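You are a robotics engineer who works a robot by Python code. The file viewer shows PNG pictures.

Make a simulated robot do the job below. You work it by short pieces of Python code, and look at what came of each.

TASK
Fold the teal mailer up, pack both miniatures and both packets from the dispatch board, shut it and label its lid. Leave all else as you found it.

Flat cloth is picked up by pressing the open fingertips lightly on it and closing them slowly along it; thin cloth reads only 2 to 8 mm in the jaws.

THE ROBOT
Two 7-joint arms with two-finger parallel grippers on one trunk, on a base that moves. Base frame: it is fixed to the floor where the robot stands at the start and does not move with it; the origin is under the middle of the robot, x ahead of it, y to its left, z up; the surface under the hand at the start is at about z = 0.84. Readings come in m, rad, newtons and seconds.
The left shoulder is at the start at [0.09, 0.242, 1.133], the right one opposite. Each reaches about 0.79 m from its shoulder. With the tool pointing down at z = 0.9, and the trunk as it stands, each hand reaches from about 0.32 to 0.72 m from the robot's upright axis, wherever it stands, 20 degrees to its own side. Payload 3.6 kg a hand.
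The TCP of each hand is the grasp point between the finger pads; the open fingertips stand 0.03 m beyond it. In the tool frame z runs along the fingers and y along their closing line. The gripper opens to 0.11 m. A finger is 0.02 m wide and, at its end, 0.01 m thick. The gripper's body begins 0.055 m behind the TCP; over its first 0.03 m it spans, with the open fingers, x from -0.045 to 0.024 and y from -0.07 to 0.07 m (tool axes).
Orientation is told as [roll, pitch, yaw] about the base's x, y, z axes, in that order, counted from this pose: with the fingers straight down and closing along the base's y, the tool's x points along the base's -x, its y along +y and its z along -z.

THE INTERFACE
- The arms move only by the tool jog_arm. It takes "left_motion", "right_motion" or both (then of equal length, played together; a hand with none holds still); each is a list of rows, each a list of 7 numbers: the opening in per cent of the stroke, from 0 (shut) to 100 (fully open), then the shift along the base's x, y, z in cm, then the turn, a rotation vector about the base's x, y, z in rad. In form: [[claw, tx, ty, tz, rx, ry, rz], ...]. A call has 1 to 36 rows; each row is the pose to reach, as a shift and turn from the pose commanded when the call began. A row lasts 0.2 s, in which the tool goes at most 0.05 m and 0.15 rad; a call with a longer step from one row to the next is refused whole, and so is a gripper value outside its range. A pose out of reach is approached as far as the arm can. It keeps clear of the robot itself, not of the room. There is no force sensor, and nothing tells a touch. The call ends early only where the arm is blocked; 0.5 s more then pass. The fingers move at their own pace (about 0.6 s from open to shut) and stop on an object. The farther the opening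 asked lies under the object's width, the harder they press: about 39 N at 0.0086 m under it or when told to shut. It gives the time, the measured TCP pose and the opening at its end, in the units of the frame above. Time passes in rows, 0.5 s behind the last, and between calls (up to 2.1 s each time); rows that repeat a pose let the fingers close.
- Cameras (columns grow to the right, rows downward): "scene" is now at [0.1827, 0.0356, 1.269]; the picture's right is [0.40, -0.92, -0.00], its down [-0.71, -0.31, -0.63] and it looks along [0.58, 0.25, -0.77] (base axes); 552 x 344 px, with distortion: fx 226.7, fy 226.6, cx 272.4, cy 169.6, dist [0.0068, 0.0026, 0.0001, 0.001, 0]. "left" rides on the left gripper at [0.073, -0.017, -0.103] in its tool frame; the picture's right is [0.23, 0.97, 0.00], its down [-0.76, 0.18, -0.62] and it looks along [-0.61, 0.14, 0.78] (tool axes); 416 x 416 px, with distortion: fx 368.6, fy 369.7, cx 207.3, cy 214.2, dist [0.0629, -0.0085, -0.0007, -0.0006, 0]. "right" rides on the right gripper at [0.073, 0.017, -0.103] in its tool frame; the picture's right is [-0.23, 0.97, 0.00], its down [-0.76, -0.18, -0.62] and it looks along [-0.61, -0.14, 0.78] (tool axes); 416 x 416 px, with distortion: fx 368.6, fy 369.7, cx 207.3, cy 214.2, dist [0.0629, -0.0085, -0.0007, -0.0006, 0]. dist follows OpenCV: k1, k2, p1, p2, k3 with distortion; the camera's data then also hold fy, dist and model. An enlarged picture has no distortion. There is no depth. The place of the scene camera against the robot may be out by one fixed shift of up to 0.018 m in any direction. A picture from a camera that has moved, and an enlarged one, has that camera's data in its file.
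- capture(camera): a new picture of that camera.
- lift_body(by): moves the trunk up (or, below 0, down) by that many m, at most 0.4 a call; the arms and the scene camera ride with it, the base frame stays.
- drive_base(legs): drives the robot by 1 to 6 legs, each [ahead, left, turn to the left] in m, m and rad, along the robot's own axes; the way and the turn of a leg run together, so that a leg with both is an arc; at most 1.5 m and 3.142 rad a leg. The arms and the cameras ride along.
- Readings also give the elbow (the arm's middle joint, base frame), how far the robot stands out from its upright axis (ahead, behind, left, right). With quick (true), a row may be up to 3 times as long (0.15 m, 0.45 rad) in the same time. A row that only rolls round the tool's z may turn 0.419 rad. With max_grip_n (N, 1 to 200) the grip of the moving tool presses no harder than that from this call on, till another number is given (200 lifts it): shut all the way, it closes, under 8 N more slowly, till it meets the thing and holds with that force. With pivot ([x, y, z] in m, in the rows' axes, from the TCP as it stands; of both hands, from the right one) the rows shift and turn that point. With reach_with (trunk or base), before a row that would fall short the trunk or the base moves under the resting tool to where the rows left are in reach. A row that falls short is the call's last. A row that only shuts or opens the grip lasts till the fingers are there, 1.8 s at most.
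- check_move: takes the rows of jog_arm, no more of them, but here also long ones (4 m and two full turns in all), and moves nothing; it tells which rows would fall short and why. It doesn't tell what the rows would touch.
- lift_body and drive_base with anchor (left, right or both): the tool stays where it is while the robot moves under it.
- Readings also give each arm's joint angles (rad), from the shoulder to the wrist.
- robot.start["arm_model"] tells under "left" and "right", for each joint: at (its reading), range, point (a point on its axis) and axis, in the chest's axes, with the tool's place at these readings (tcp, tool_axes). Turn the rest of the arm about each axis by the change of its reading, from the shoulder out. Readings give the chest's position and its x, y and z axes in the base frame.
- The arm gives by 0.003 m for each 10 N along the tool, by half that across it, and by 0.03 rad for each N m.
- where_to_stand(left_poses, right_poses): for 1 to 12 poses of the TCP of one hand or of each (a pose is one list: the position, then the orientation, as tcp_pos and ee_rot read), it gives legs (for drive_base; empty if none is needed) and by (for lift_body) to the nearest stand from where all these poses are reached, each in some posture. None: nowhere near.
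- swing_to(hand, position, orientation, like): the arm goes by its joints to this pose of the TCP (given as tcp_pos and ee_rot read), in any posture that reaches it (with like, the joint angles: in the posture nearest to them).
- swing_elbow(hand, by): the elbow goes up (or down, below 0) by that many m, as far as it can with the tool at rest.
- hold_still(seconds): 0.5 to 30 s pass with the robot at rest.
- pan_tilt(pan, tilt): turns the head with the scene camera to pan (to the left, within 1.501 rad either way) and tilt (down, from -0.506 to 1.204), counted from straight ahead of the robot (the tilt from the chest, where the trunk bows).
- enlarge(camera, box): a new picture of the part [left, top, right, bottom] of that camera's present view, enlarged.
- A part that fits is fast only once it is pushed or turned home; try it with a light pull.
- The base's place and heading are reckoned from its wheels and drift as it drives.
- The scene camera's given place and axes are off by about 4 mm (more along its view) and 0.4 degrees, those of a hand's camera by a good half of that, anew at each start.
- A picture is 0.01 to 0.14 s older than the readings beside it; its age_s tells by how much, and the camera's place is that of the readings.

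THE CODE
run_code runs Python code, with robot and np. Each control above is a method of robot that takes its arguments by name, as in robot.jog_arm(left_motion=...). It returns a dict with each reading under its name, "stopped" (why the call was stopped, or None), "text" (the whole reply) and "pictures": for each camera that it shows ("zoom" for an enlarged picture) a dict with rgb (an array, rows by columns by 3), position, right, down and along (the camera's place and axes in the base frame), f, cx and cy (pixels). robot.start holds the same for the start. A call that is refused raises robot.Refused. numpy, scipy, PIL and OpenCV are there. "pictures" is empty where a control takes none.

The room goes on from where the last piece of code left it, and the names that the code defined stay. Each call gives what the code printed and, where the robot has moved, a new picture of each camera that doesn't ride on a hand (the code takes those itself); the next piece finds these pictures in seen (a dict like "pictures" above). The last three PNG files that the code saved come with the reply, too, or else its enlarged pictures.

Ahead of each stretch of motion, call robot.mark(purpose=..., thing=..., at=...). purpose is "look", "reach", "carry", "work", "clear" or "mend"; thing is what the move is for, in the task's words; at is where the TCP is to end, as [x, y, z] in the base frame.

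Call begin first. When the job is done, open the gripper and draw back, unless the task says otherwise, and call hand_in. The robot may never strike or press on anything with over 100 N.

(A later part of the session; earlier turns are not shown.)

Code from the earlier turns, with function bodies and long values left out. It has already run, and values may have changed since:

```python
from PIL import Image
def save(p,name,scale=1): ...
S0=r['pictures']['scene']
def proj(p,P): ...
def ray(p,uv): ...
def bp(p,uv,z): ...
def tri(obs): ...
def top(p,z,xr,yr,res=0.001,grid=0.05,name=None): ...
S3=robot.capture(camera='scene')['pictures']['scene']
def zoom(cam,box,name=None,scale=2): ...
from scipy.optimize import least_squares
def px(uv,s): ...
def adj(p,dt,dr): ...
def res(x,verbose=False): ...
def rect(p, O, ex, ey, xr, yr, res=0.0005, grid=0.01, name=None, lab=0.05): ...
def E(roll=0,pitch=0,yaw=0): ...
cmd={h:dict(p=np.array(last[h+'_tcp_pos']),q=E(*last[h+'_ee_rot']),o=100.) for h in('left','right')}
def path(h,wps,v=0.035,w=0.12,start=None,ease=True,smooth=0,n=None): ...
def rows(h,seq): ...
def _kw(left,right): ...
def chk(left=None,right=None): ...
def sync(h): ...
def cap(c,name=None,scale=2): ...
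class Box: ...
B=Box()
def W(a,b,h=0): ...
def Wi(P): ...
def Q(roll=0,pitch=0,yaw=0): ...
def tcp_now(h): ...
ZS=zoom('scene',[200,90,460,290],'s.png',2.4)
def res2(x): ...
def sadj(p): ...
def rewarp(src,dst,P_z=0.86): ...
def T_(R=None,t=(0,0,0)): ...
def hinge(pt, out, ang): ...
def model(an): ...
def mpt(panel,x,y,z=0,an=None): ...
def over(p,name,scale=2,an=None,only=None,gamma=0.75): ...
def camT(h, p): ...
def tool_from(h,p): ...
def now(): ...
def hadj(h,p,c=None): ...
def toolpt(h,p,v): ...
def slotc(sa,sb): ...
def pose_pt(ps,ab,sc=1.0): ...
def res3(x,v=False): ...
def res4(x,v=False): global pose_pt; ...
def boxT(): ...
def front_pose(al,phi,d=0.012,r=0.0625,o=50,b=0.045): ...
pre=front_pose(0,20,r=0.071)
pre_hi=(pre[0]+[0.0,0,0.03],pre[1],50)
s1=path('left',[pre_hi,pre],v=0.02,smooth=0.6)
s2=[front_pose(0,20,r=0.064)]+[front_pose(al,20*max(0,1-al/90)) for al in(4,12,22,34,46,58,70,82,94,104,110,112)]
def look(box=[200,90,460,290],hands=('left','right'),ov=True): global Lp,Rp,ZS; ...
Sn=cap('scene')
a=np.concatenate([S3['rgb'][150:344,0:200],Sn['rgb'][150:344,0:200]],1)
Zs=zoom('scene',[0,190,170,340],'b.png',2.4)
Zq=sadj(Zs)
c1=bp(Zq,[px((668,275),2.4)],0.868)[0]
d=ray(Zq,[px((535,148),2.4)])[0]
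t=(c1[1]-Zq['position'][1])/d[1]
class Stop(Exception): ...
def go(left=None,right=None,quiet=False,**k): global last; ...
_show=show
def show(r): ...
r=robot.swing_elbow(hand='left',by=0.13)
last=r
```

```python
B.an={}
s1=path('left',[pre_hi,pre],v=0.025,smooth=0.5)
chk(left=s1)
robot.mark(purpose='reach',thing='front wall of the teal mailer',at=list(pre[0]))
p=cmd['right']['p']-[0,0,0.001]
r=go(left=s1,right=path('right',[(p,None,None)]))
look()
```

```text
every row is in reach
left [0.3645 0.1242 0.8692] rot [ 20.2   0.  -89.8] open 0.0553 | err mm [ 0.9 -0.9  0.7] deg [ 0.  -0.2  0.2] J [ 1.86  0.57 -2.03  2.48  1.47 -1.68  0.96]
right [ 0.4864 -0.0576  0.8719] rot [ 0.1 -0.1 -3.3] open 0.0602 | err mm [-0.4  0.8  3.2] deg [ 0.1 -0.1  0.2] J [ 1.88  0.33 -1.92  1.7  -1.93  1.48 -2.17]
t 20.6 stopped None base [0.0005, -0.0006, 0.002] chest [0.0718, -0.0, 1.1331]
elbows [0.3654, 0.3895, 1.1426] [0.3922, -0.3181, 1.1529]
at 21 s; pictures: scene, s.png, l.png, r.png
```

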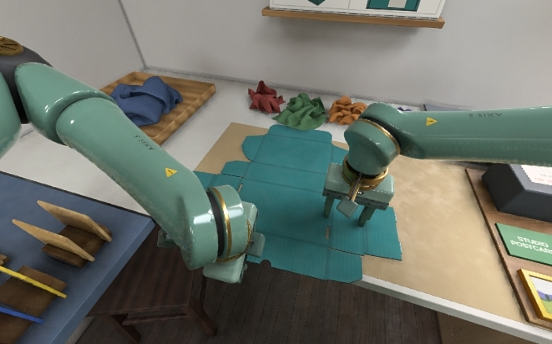

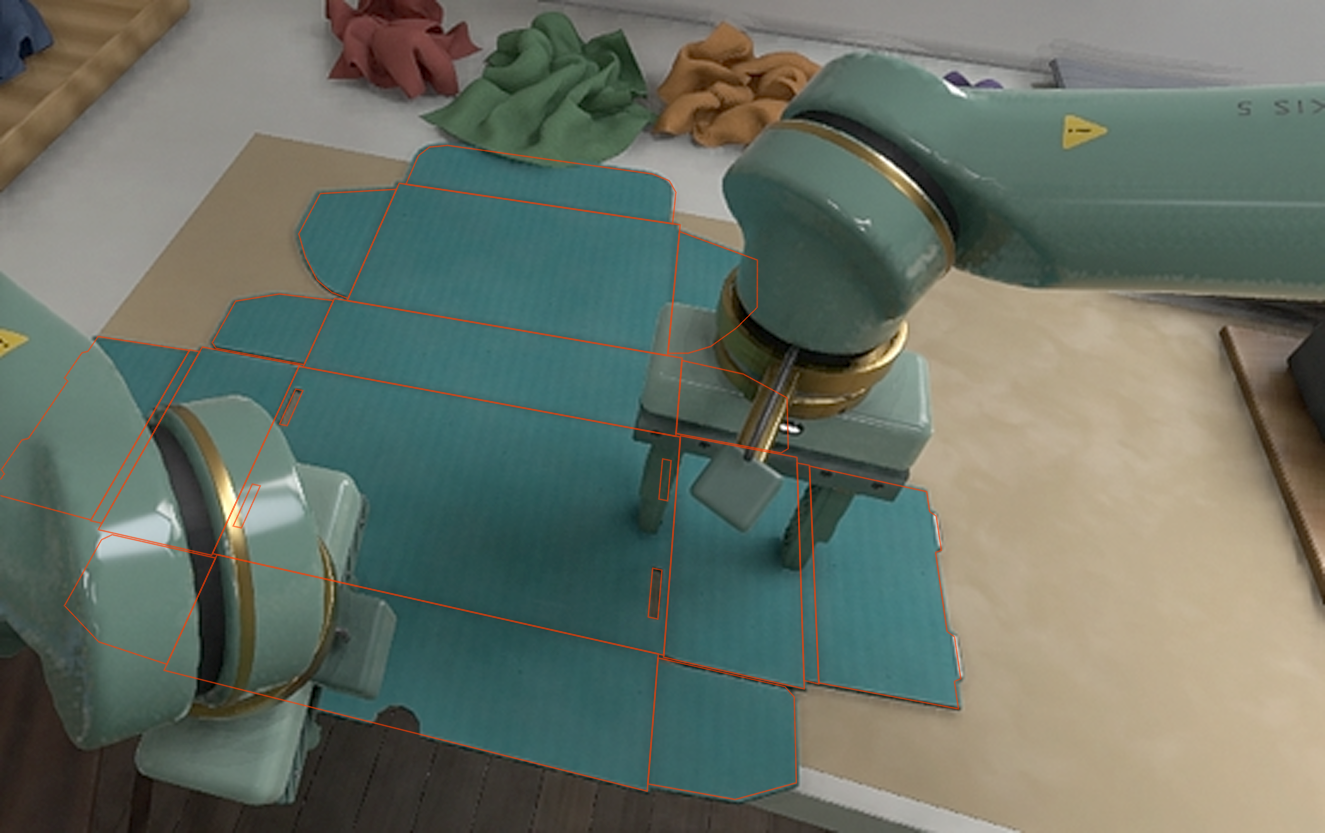

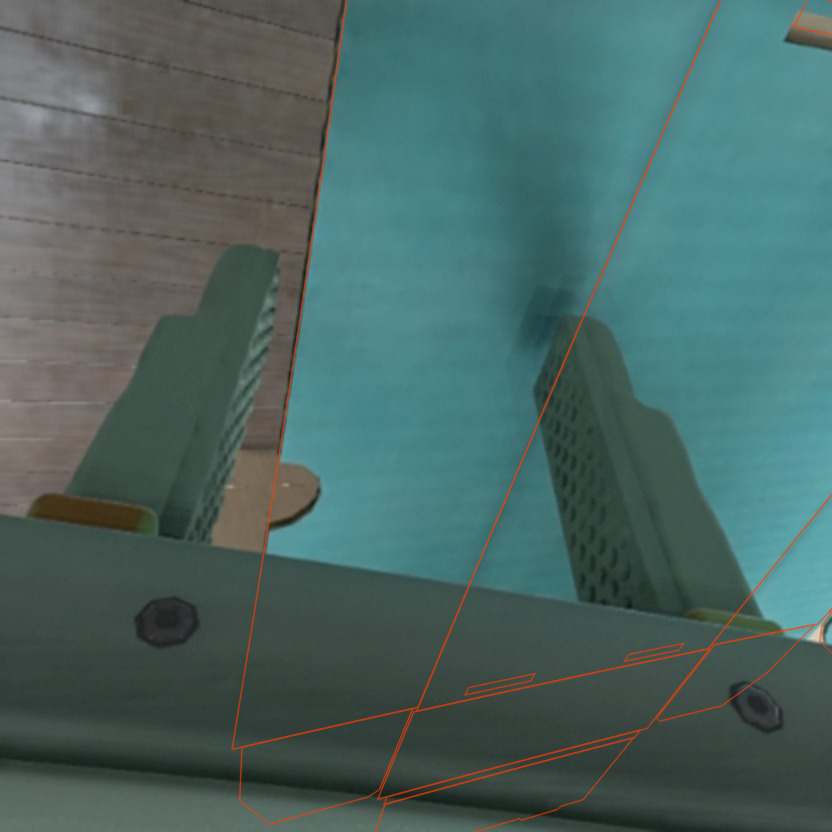

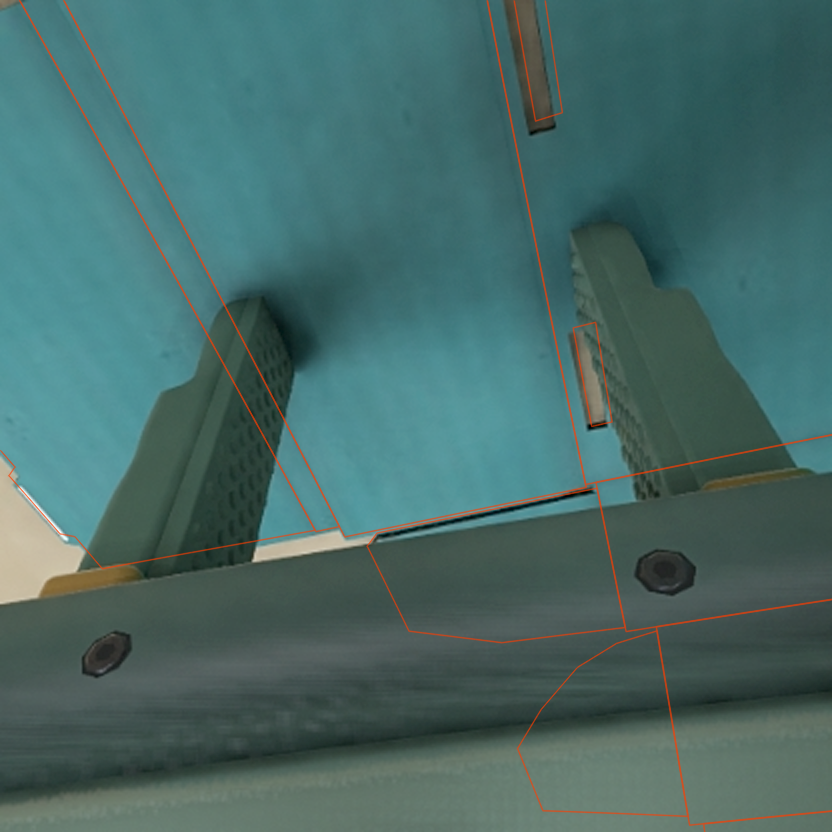

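```python
Zcloth1=zoom('scene',[240,72,380,140])
robot.mark(purpose='work',thing='front wall of the teal mailer',at=list(s2[-1][0]))
r=go(left=s2)
B.an={'f':112}; look()
```

```text
left [0.4646 0.1257 0.9177] rot [  0.1   0.  -90. ] open 0.0553 | err mm [-1.2  0.6 -0.4] deg [ 0.  -0.1  0. ] J [ 1.94  0.58 -1.85  1.92  2.12 -1.62  0.22]
right [ 0.4881 -0.0554  0.8733] rot [ 0.2 -0.1 -3.3] open 0.0602 | err mm [1.3 3.  4.6] deg [ 0.2 -0.1  0.2] J [ 1.88  0.33 -1.92  1.7  -1.93  1.48 -2.17]
t 23.5 stopped None base [0.0005, -0.0006, 0.002] chest [0.072, 0.0001, 1.133]
elbows [0.3655, 0.3896, 1.1652] [0.3954, -0.3126, 1.1545]
at 24 s; pictures: scene, s.png, l.png, r.png
```

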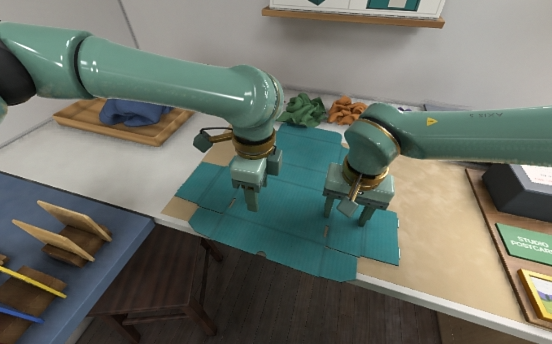

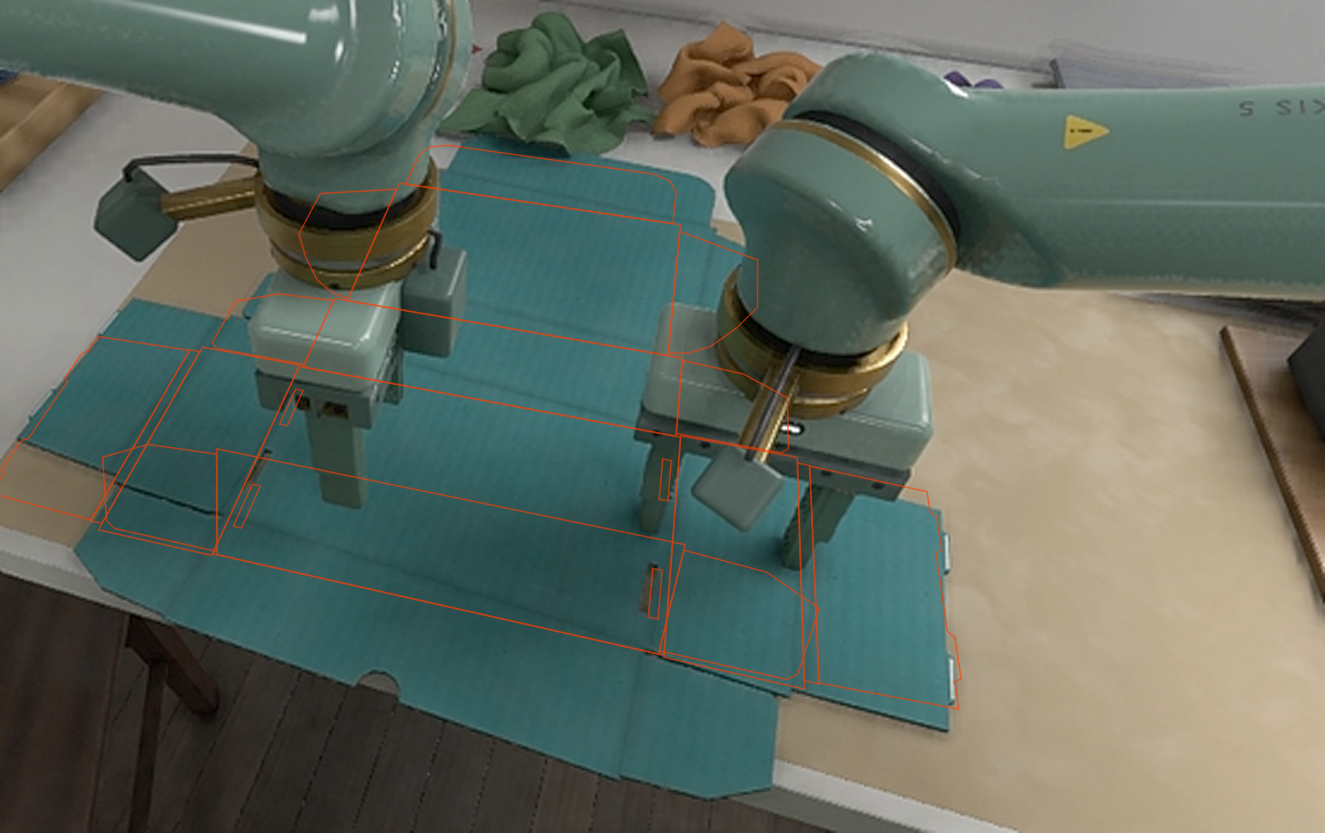

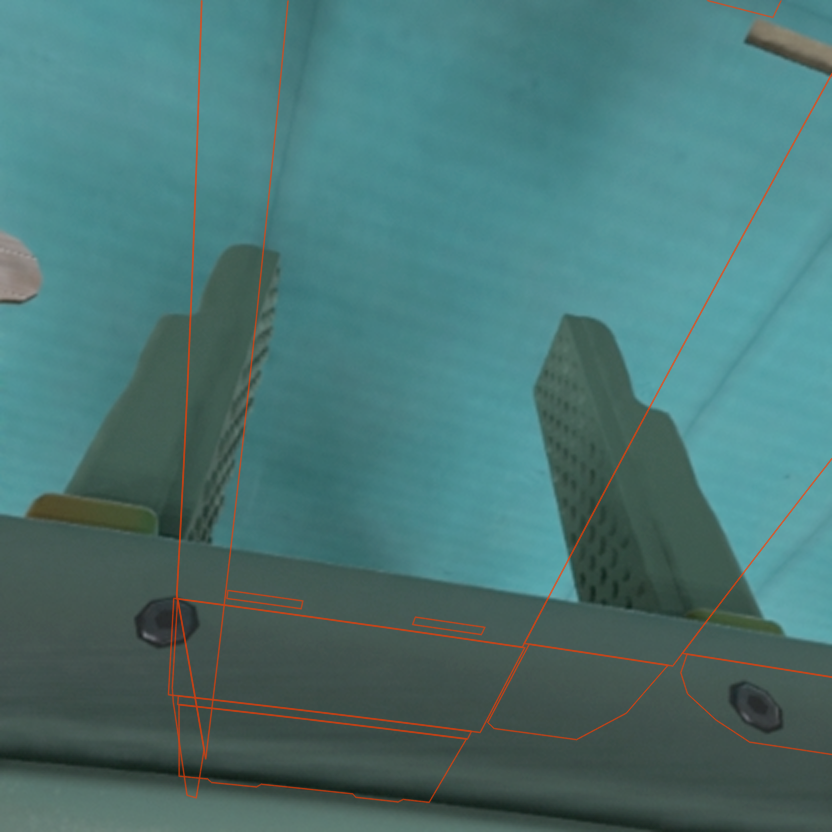

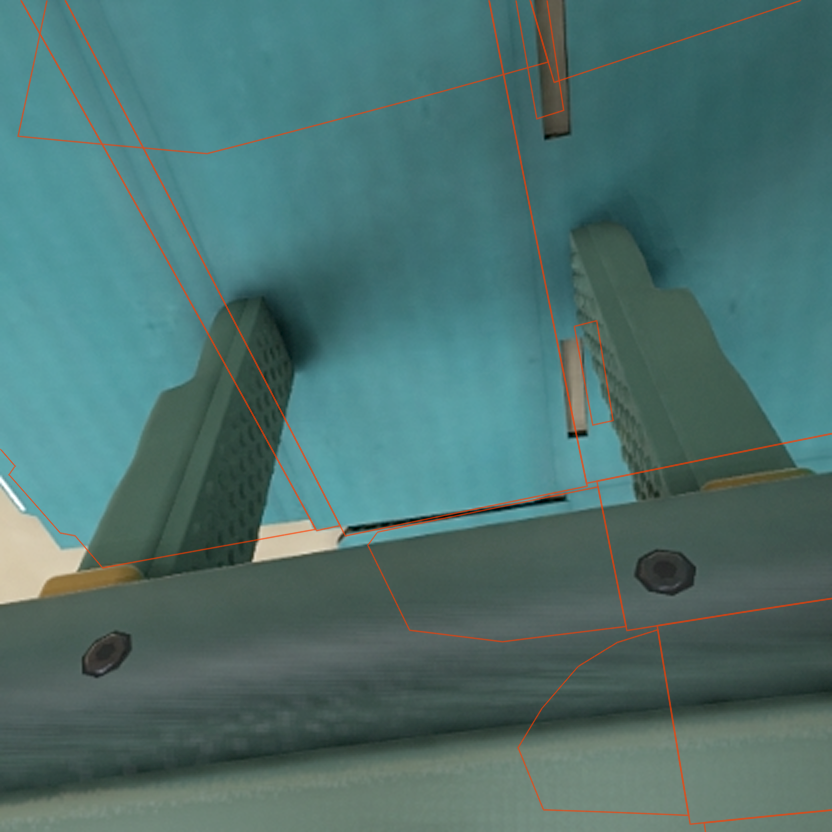

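```python
def fit(obs,free,verbose=True,prior={}):
    """obs: (picture, scale, panel, (x,y), pixel). free: names among x,y,yaw or angle keys"""
    def get(k): return {'x':B.c[0],'y':B.c[1],'yaw':B.yaw}[k] if k in('x','y','yaw') else B.an.get(k,0.)
    def put(v):
        for k,t in zip(free,v):
            if k=='x': B.c[0]=t
            elif k=='y': B.c[1]=t
            elif k=='yaw': B.yaw=t
            else: B.an[k]=t
    def f(v):
        put(v); return np.concatenate([proj(p,mpt(pn,*xy))-px(uv,s) for p,s,pn,xy,uv in obs])
    s=least_squares(f,[get(k) for k in free],x_scale=[0.001 if k in('x','y') else 0.01 if k=='yaw' else 1 for k in free]); e=f(s.x)
    if verbose: print({k:round(float(t),4) for k,t in zip(free,s.x)},'res',np.round(e.reshape(-1,2),1).tolist())
B.an={}
fit([(ZS,2.4,'base',(-0.03475,-0.1065),(648,587)),(ZS,2.4,'base',(-0.0483,0.1065),(249,487)),(ZS,2.4,'il',(0.06,0.06),(19,438)),(ZS,2.4,'il',(0.06,-0.06),(134,298)),(ZS,2.4,'ir',(0.06,-0.06),(947,729)),(ZS,2.4,'ir',(0.06,0.06),(942,509)),
 (ZS,2.4,'f',(0.0625,0.1103),(620,777)),(ZS,2.4,'f',(0.0625,-0.1103),(165,612))],['x','y','yaw','f'])
over(ZS,'s.png',2.4)
Zc2=zoom('scene',[260,85,360,150],'a.png',2.2); save(Zcloth1,'b.png',2.2)
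```

```text
{'x': 0.4944, 'y': 0.0791, 'yaw': -0.0986, 'f': 2.2235} res [[0.5, -0.2], [-0.5, 0.6], [1.0, -0.1], [0.9, 0.2], [-0.0, -0.3], [-0.6, 0.6], [-0.2, -0.9], [-0.7, 1.0]]
at 24 s; pictures: s.png, a.png, b.png
```

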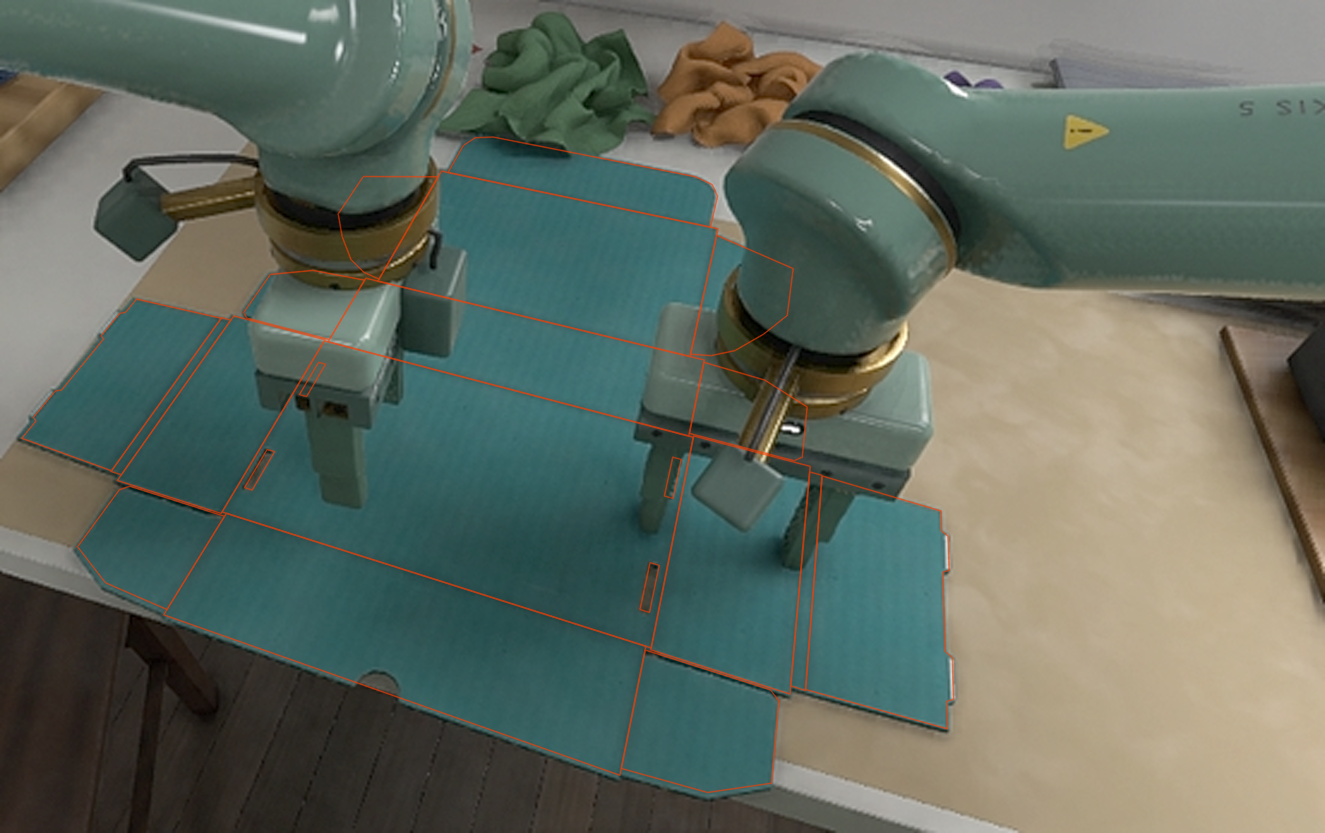

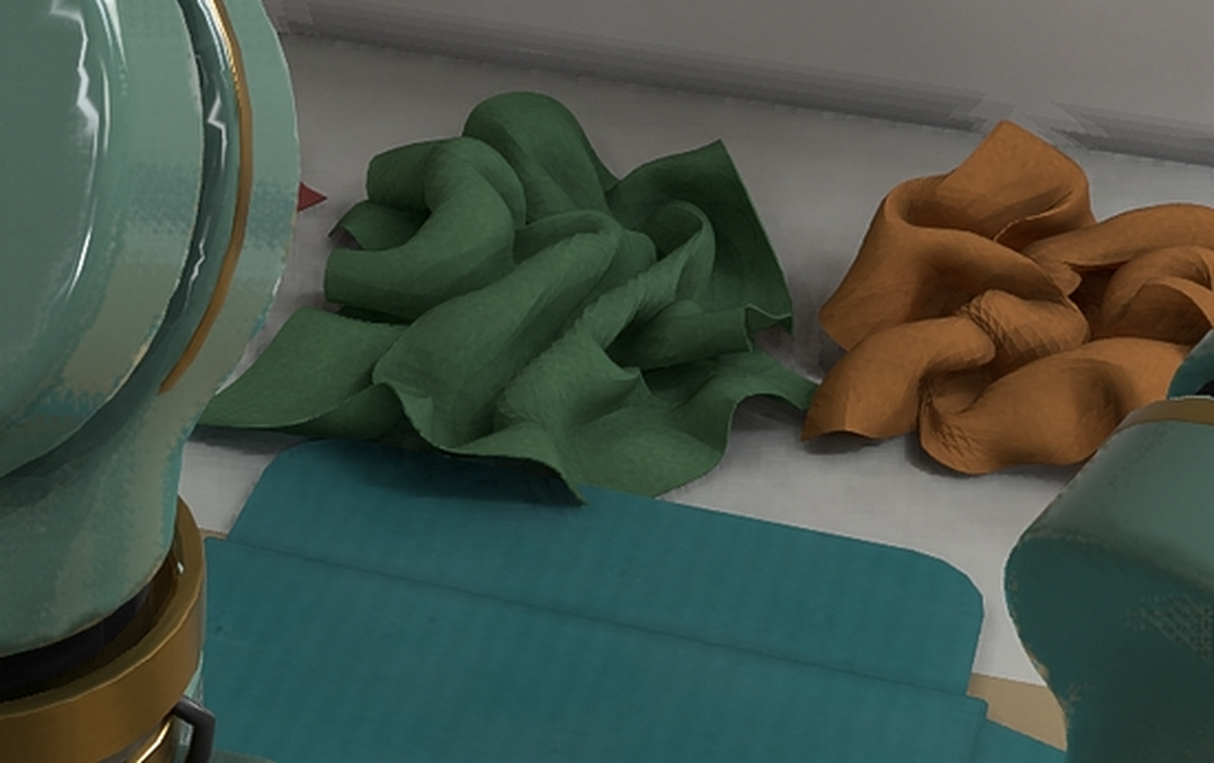

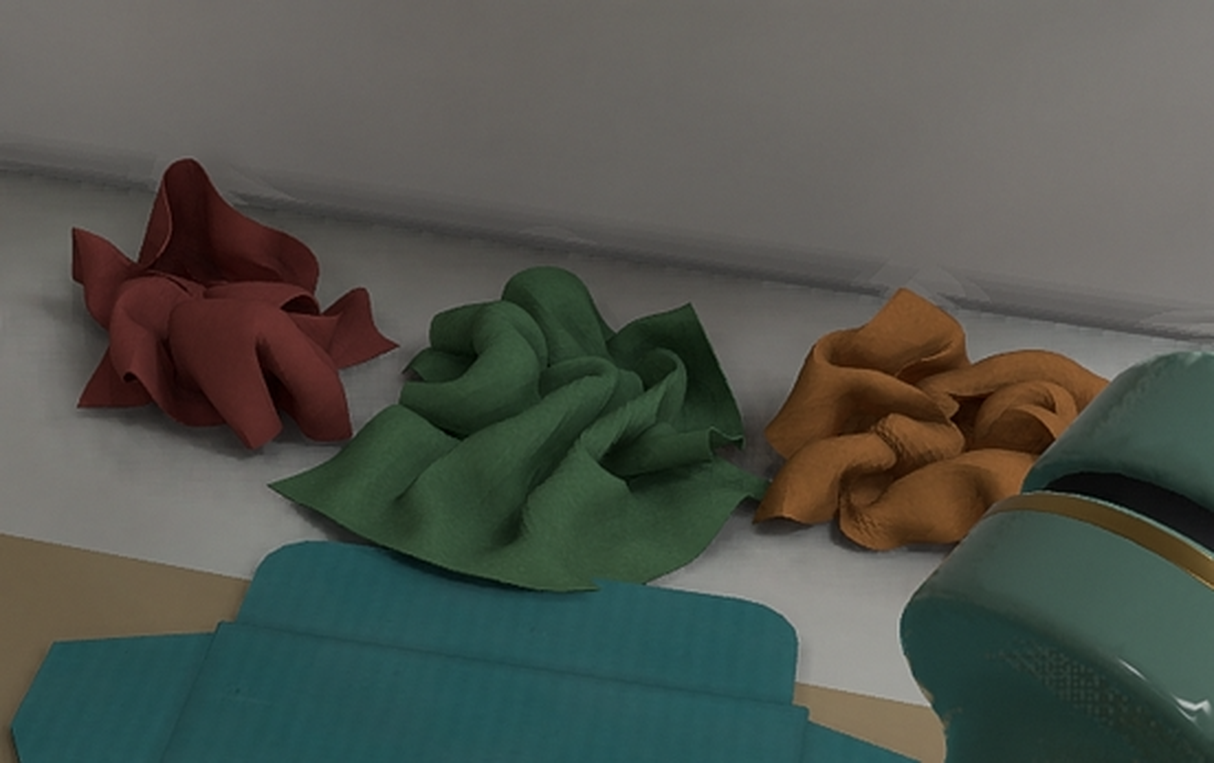

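```python
B.an={}
ZH=0.8725-B.z   # TCP height over the blank's top at first touch
hp=W(-0.008,-0.045,ZH-0.006)
up=cmd['right']['p']+[0,0,0.02]
sr=path('right',[(up,None,None),(hp+[0,0,0.022],Q(),96),(hp,None,None)],v=0.014,smooth=0.5)
fb=0.092
pre=front_pose(0,20,d=0.010,r=0.0705,b=fb); pre_hi=(pre[0]+[0,0,0.03],pre[1],50)
sl=path('left',[(W(-0.06,fb,0.08),Q(pitch=-10,yaw=-90),None),pre_hi,pre],v=0.02,smooth=0.5)
s2=[front_pose(0,20,d=0.010,r=0.064,b=fb)]+[front_pose(al,20*max(0,1-al/90),d=0.010,b=fb) for al in(4,12,22,34,46,58,70,82,94,104,110,112)]
print(len(sl),len(sr)); chk(sl+s2,sr)
```

```text
9 11
every row is in reach
at 24 s; pictures: scene
```

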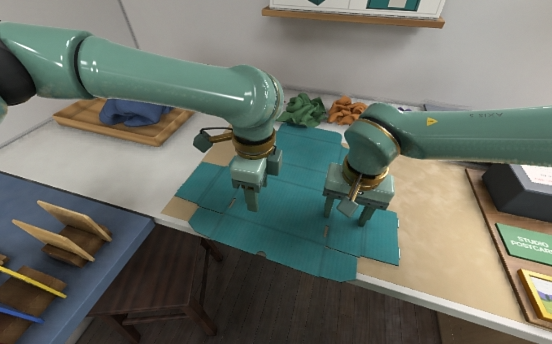

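```python
sl=path('left',[(W(-0.06,fb,0.08),Q(pitch=-10,yaw=-90),None),(pre[0]+[0,0,0.035],pre[1],50),(pre[0]+[0,0,0.02],pre[1],50)],v=0.018,smooth=0.5)
robot.mark(purpose='mend',thing='base and front wall of the teal mailer',at=list(hp))
r=go(sl,sr); look()
```

```text
left [0.3863 0.1826 0.8894] rot [ 20.1   0.1 -95.6] open 0.0553 | err mm [ 0.2  0.3 -1. ] deg [ 0.1 -0.1  0.1] J [ 1.85  0.9  -1.93  2.51  1.48 -1.62  0.52]
right [0.4795 0.0374 0.8728] rot [ 0.   0.1 -5.6] open 0.1054 | err mm [-2.5  2.3  6.3] deg [0.  0.1 0.1] J [ 1.85  0.05 -1.88  1.48 -1.9   1.51 -2.09]
t 26.2 stopped None base [0.0005, -0.0006, 0.002] chest [0.0715, 0.0001, 1.1332]
elbows [0.306, 0.4713, 1.1358] [0.4036, -0.2289, 1.1433]
at 26 s; pictures: scene, s.png, l.png, r.png
```

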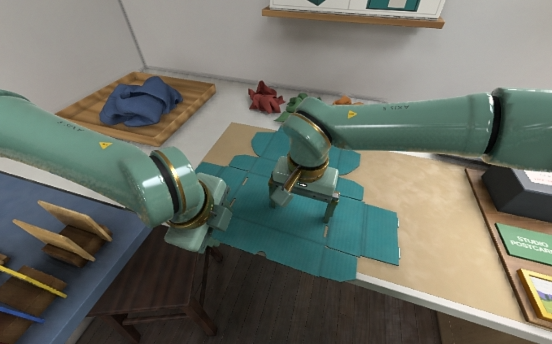

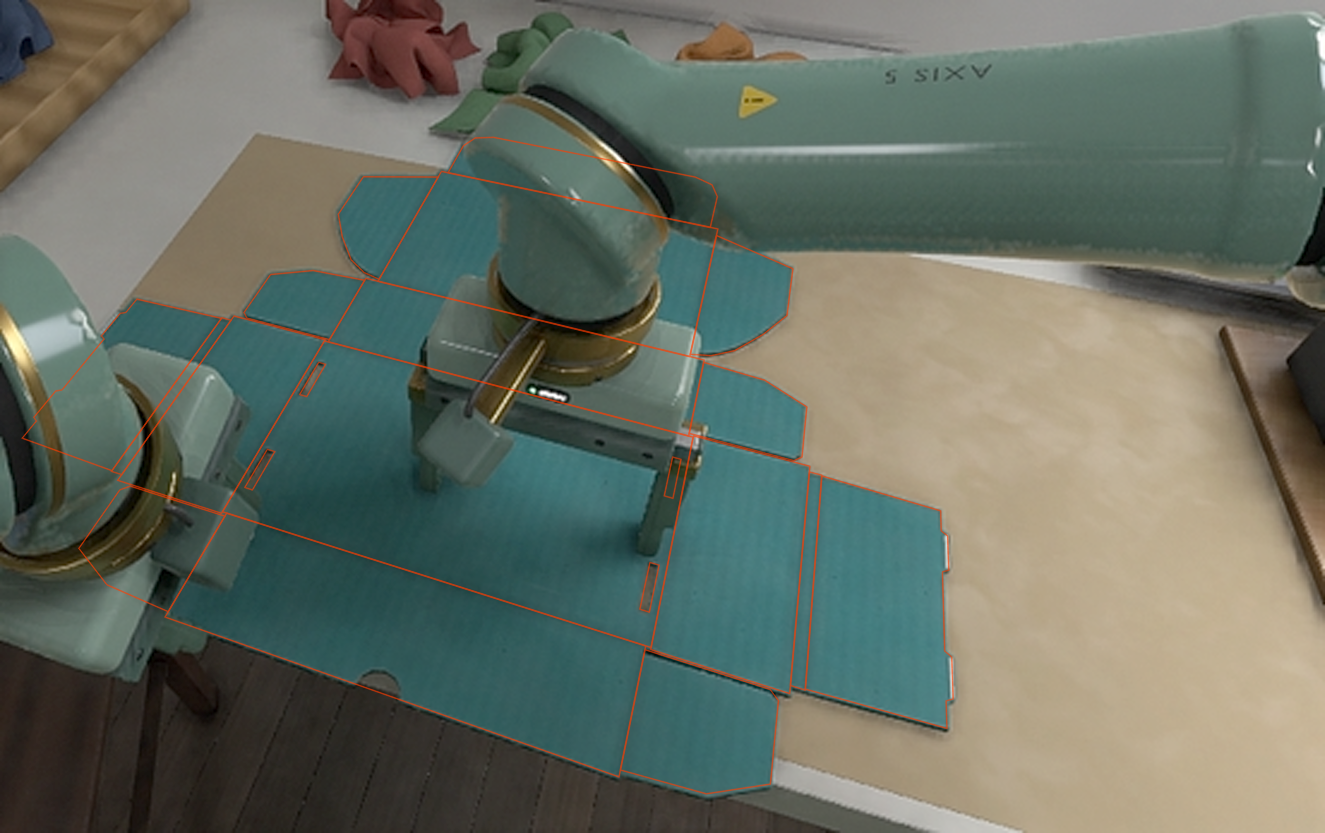

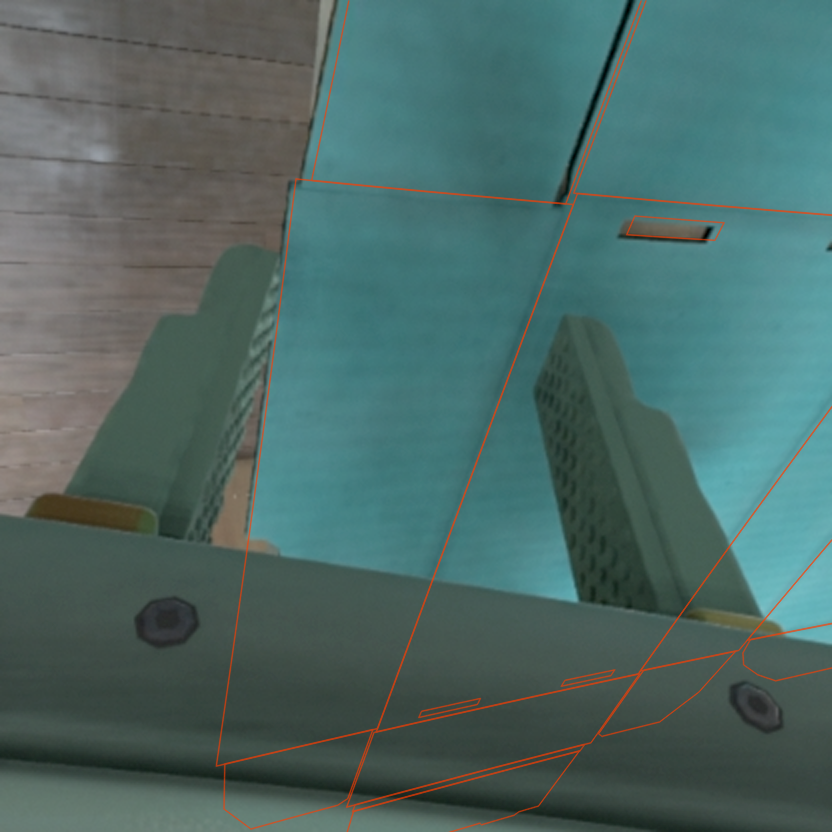

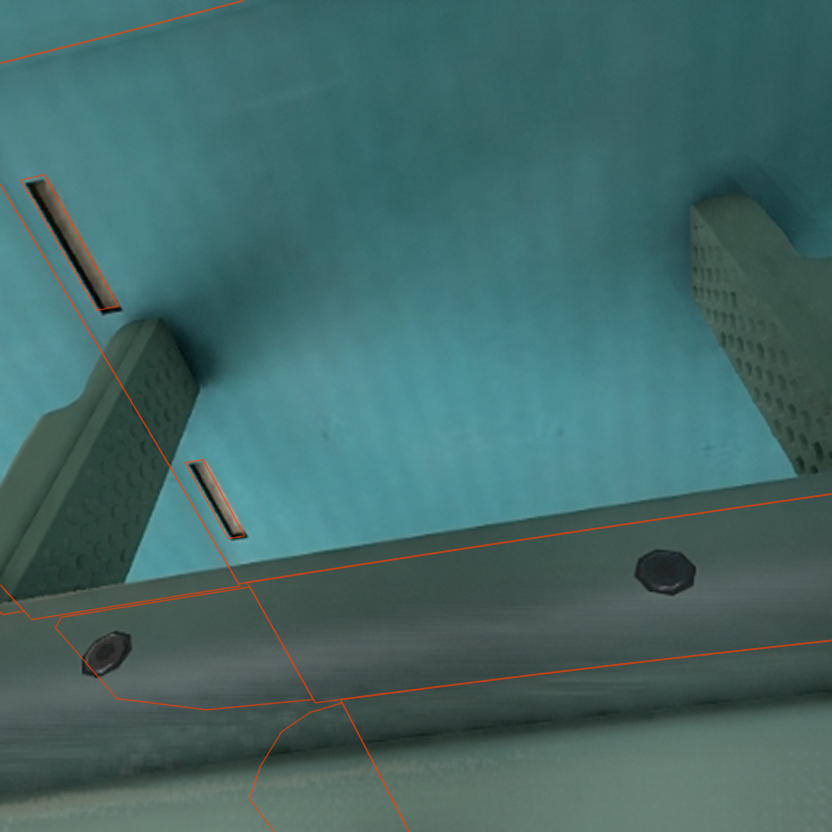

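```python
robot.mark(purpose='work',thing='front wall of the teal mailer',at=list(s2[-1][0]))
sl=[(pre[0]+[0,0,0.012],pre[1],50),(pre[0]+[0,0,0.003],pre[1],50),pre]+s2[:6]
sr=[(cmd['right']['p']-[0,0,0.002],cmd['right']['q'],96)]
r=go(sl,sr); B.an={'f':46}; look()
```

```text
left [0.4145 0.1803 0.9109] rot [  9.4   0.  -95.9] open 0.0553 | err mm [-3.3  1.2 -0.6] deg [ 0.   0.4 -0.3] J [ 1.94  0.85 -1.87  2.3   1.84 -1.59  0.27]
right [0.4815 0.0377 0.8739] rot [ 0.1 -0.2 -6.1] open 0.1053 | err mm [-0.5  2.6  9.4] deg [ 0.  -0.2 -0.5] J [ 1.85  0.05 -1.88  1.47 -1.9   1.51 -2.08]
t 28.3 stopped None base [0.0005, -0.0006, 0.002] chest [0.0713, 0.0003, 1.1331]
elbows [0.3143, 0.4594, 1.1601] [0.4046, -0.2294, 1.1437]
at 28 s; pictures: scene, s.png, l.png, r.png
```

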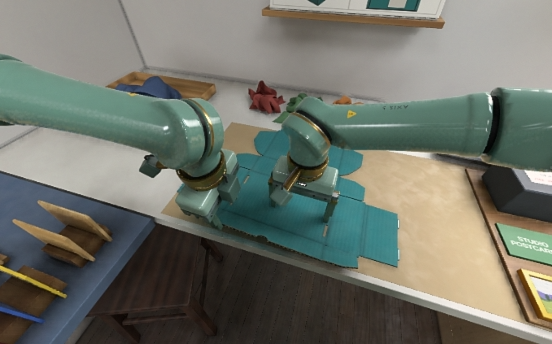

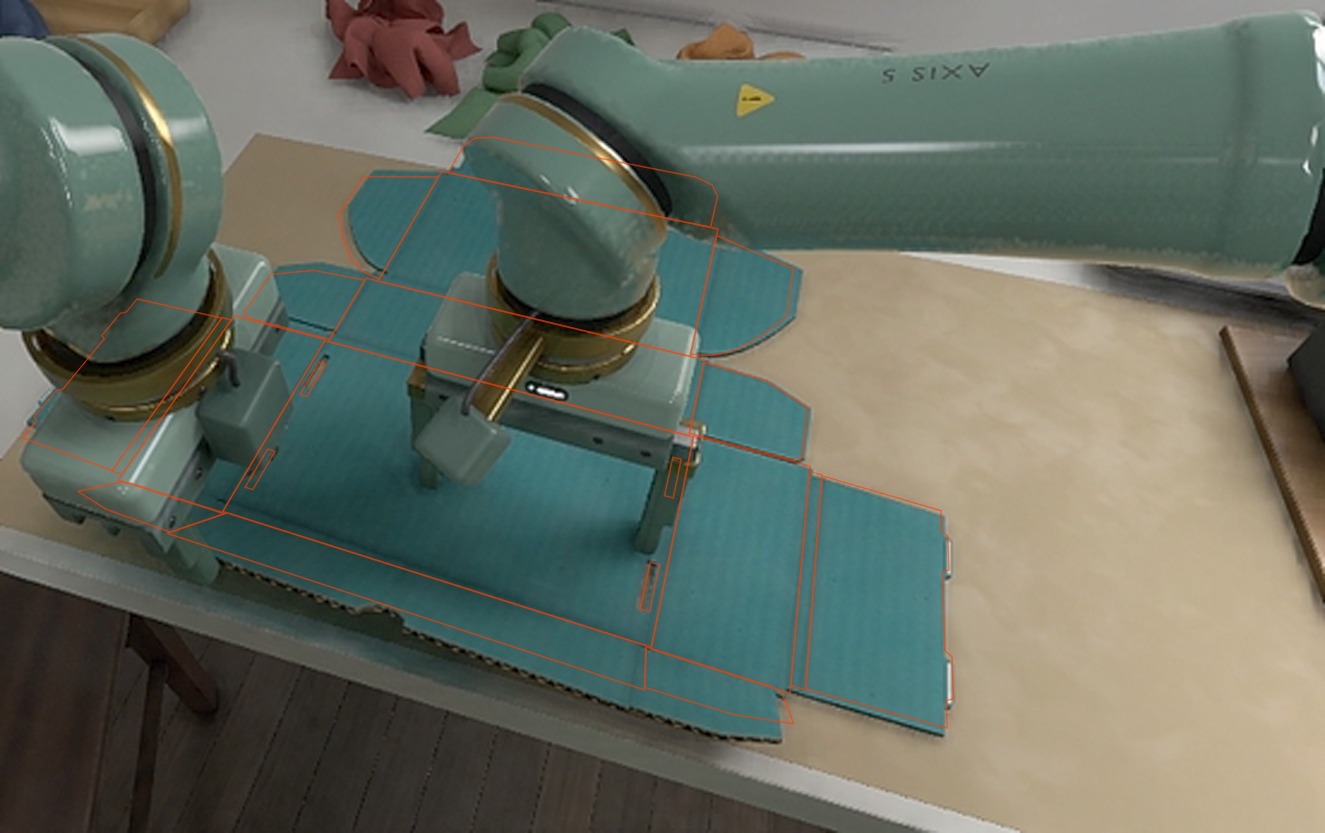

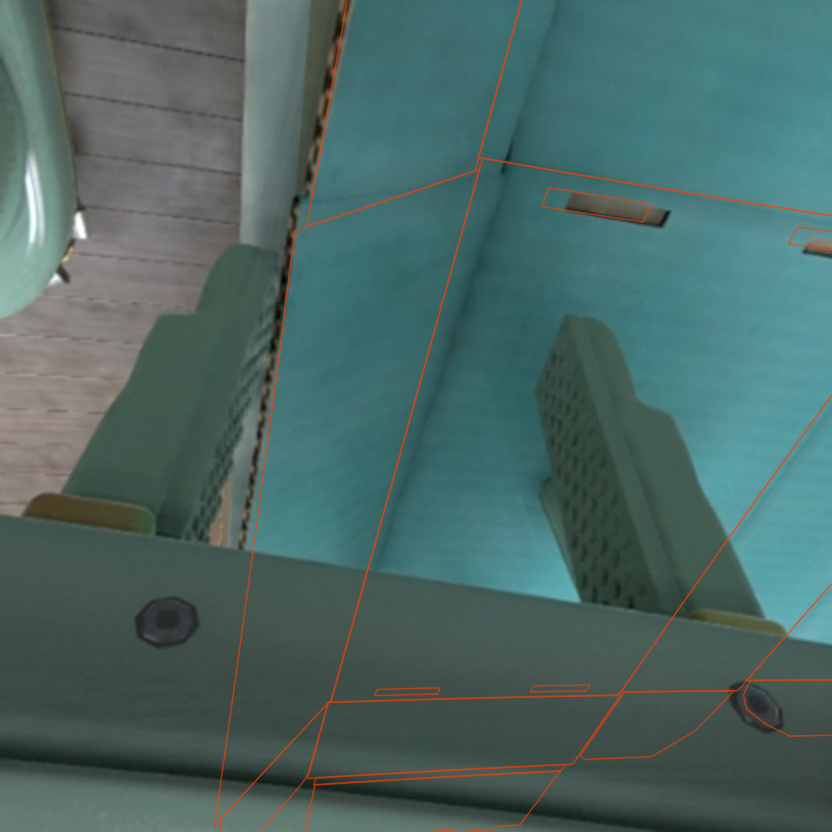

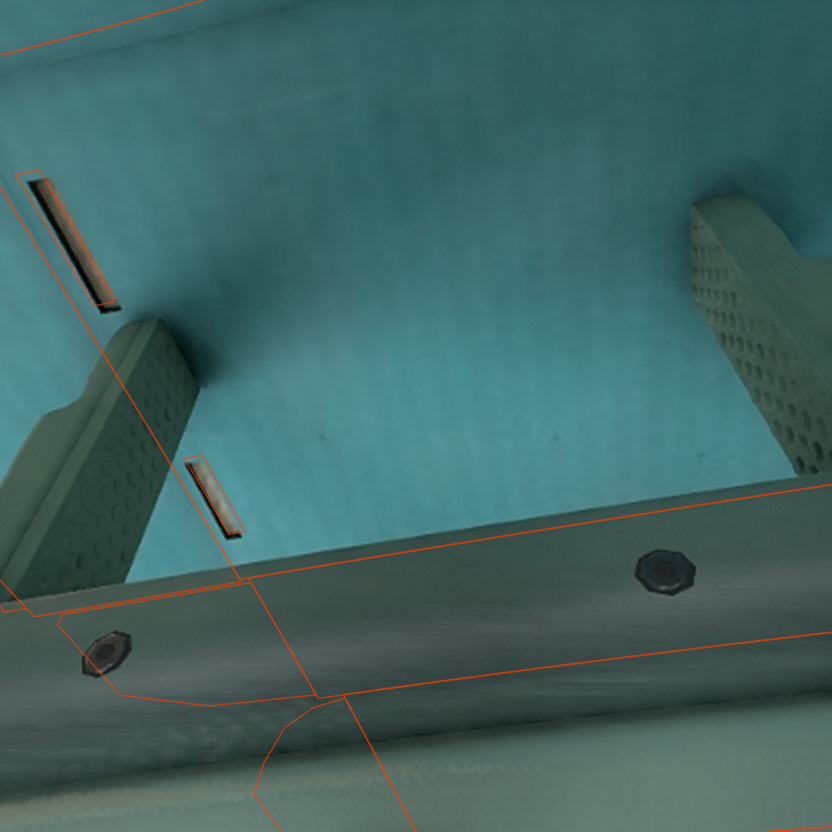

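```python
Zl=hadj('left',zoom('left',[70,70,270,270],'a.png',2.5))
Zs=sadj(zoom('scene',[215,205,305,262],'b.png',2.2))
fit([(ZS,2.4,'base',(-0.03475,-0.1065),(646,588)),(ZS,2.4,'base',(0.03475,0.1065),(317,372)),(ZS,2.4,'ir',(0.06,-0.06),(943,734)),(ZS,2.4,'ir',(0.06,0.06),(944,515)),(ZS,2.4,'wr',(0.0525,0.103),(802,272)),(ZS,2.4,'wl',(0.0525,-0.103),(370,172)),
 (Lp,2,'base',(-0.0483,0.1042),(565,210)),(Lp,2,'base',(-0.0212,0.1042),(662,227)),(Lp,2,'f',(0.0625,-0.1103),(298,199)),(ZS,2.4,'fr',(0.061,-0.044),(780,738))],['x','y','yaw','f'])
over(Zl,'a.png',2.5)
print(Wi(np.array([toolpt('left',cap('left'),(0,-0.0275,0.03))])), Wi(mpt('f',0.0625,-0.09)))
```

```text
{'x': 0.4974, 'y': 0.0784, 'yaw': -0.1249, 'f': 38.33} res [[1.1, -1.1], [0.8, 0.1], [0.4, -0.0], [0.2, 0.6], [0.3, -0.2], [2.1, 0.3], [-0.0, -1.8], [0.6, -1.3], [-0.6, 0.6], [1.5, 0.1]]
[[-0.1157  0.0896  0.0333]] [-0.1157  0.0905  0.039 ]
at 28 s; pictures: b.png, a.png
```

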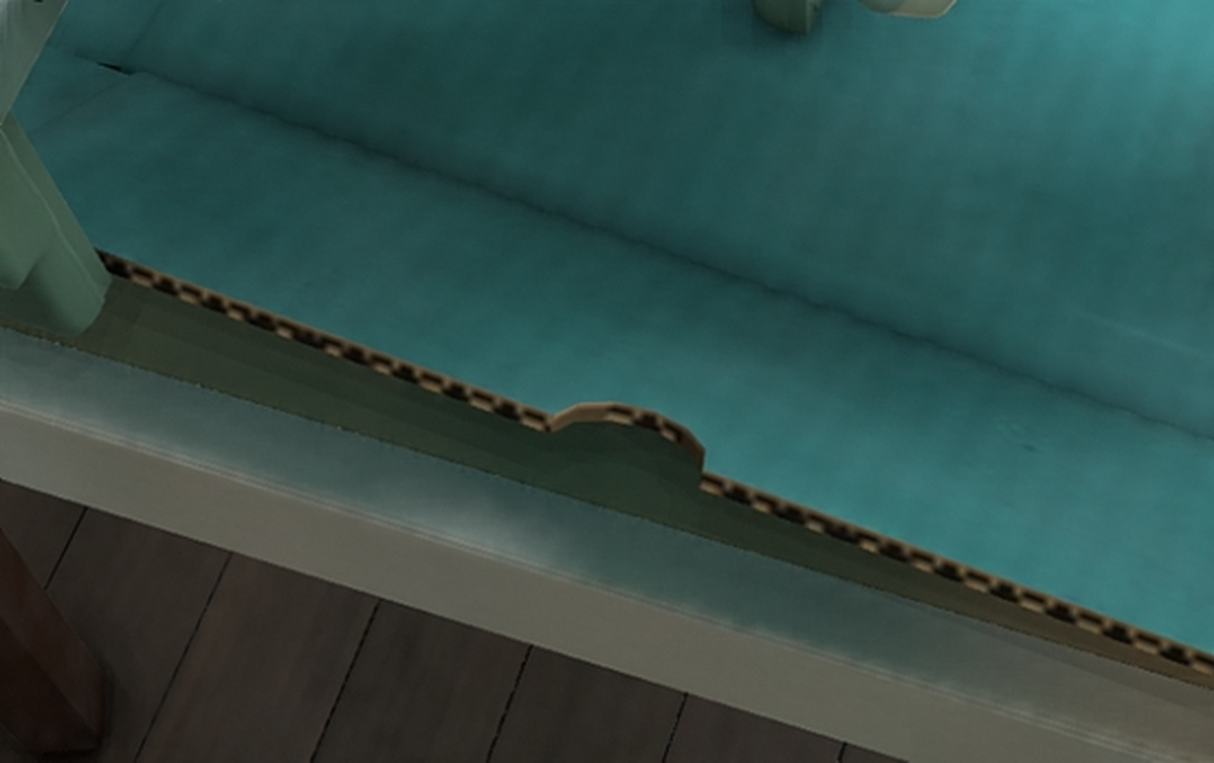

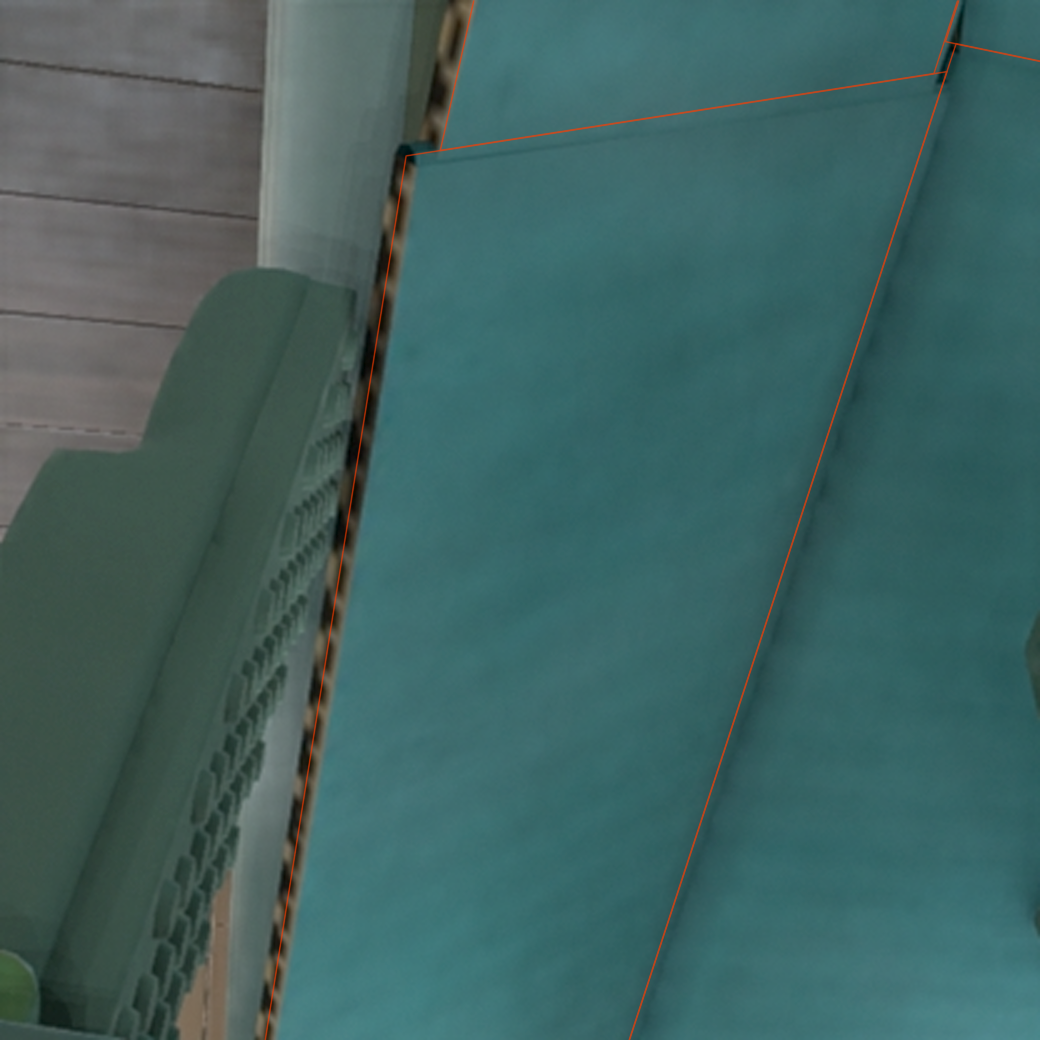

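```python
s3=[front_pose(al,ph,d=d,r=0.0615,b=0.09) for al,ph,d in((46,11,0.005),(56,11,0.005),(67,10,0.006),(78,8,0.008),(89,5,0.010),(100,2,0.011),(109,0,0.011),(114,0,0.011),(115,0,0.011))]
print(cmd['left']['p'],s3[0][0])
r=go(s3); B.an={'f':118}; look()
```

```text
[0.4178 0.1791 0.9115] [0.4224 0.1785 0.9162]
left [0.4964 0.168  0.9161] rot [ -0.1  -0.1 -96.9] open 0.0552 | err mm [ 0.6 -1.3 -0.8] deg [-0.1  0.1  0.3] J [ 1.91  0.67 -1.82  1.83  2.13 -1.66 -0.06]
right [0.4814 0.0377 0.8739] rot [ 0.1 -0.1 -5.8] open 0.1053 | err mm [-0.6  2.6  9.4] deg [ 0.1 -0.1 -0.1] J [ 1.85  0.05 -1.88  1.47 -1.9   1.51 -2.09]
t 30.4 stopped None base [0.0005, -0.0006, 0.002] chest [0.0715, 0.0001, 1.1331]
elbows [0.3516, 0.4164, 1.1589] [0.4046, -0.2294, 1.1437]
at 30 s; pictures: scene, s.png, l.png, r.png
```

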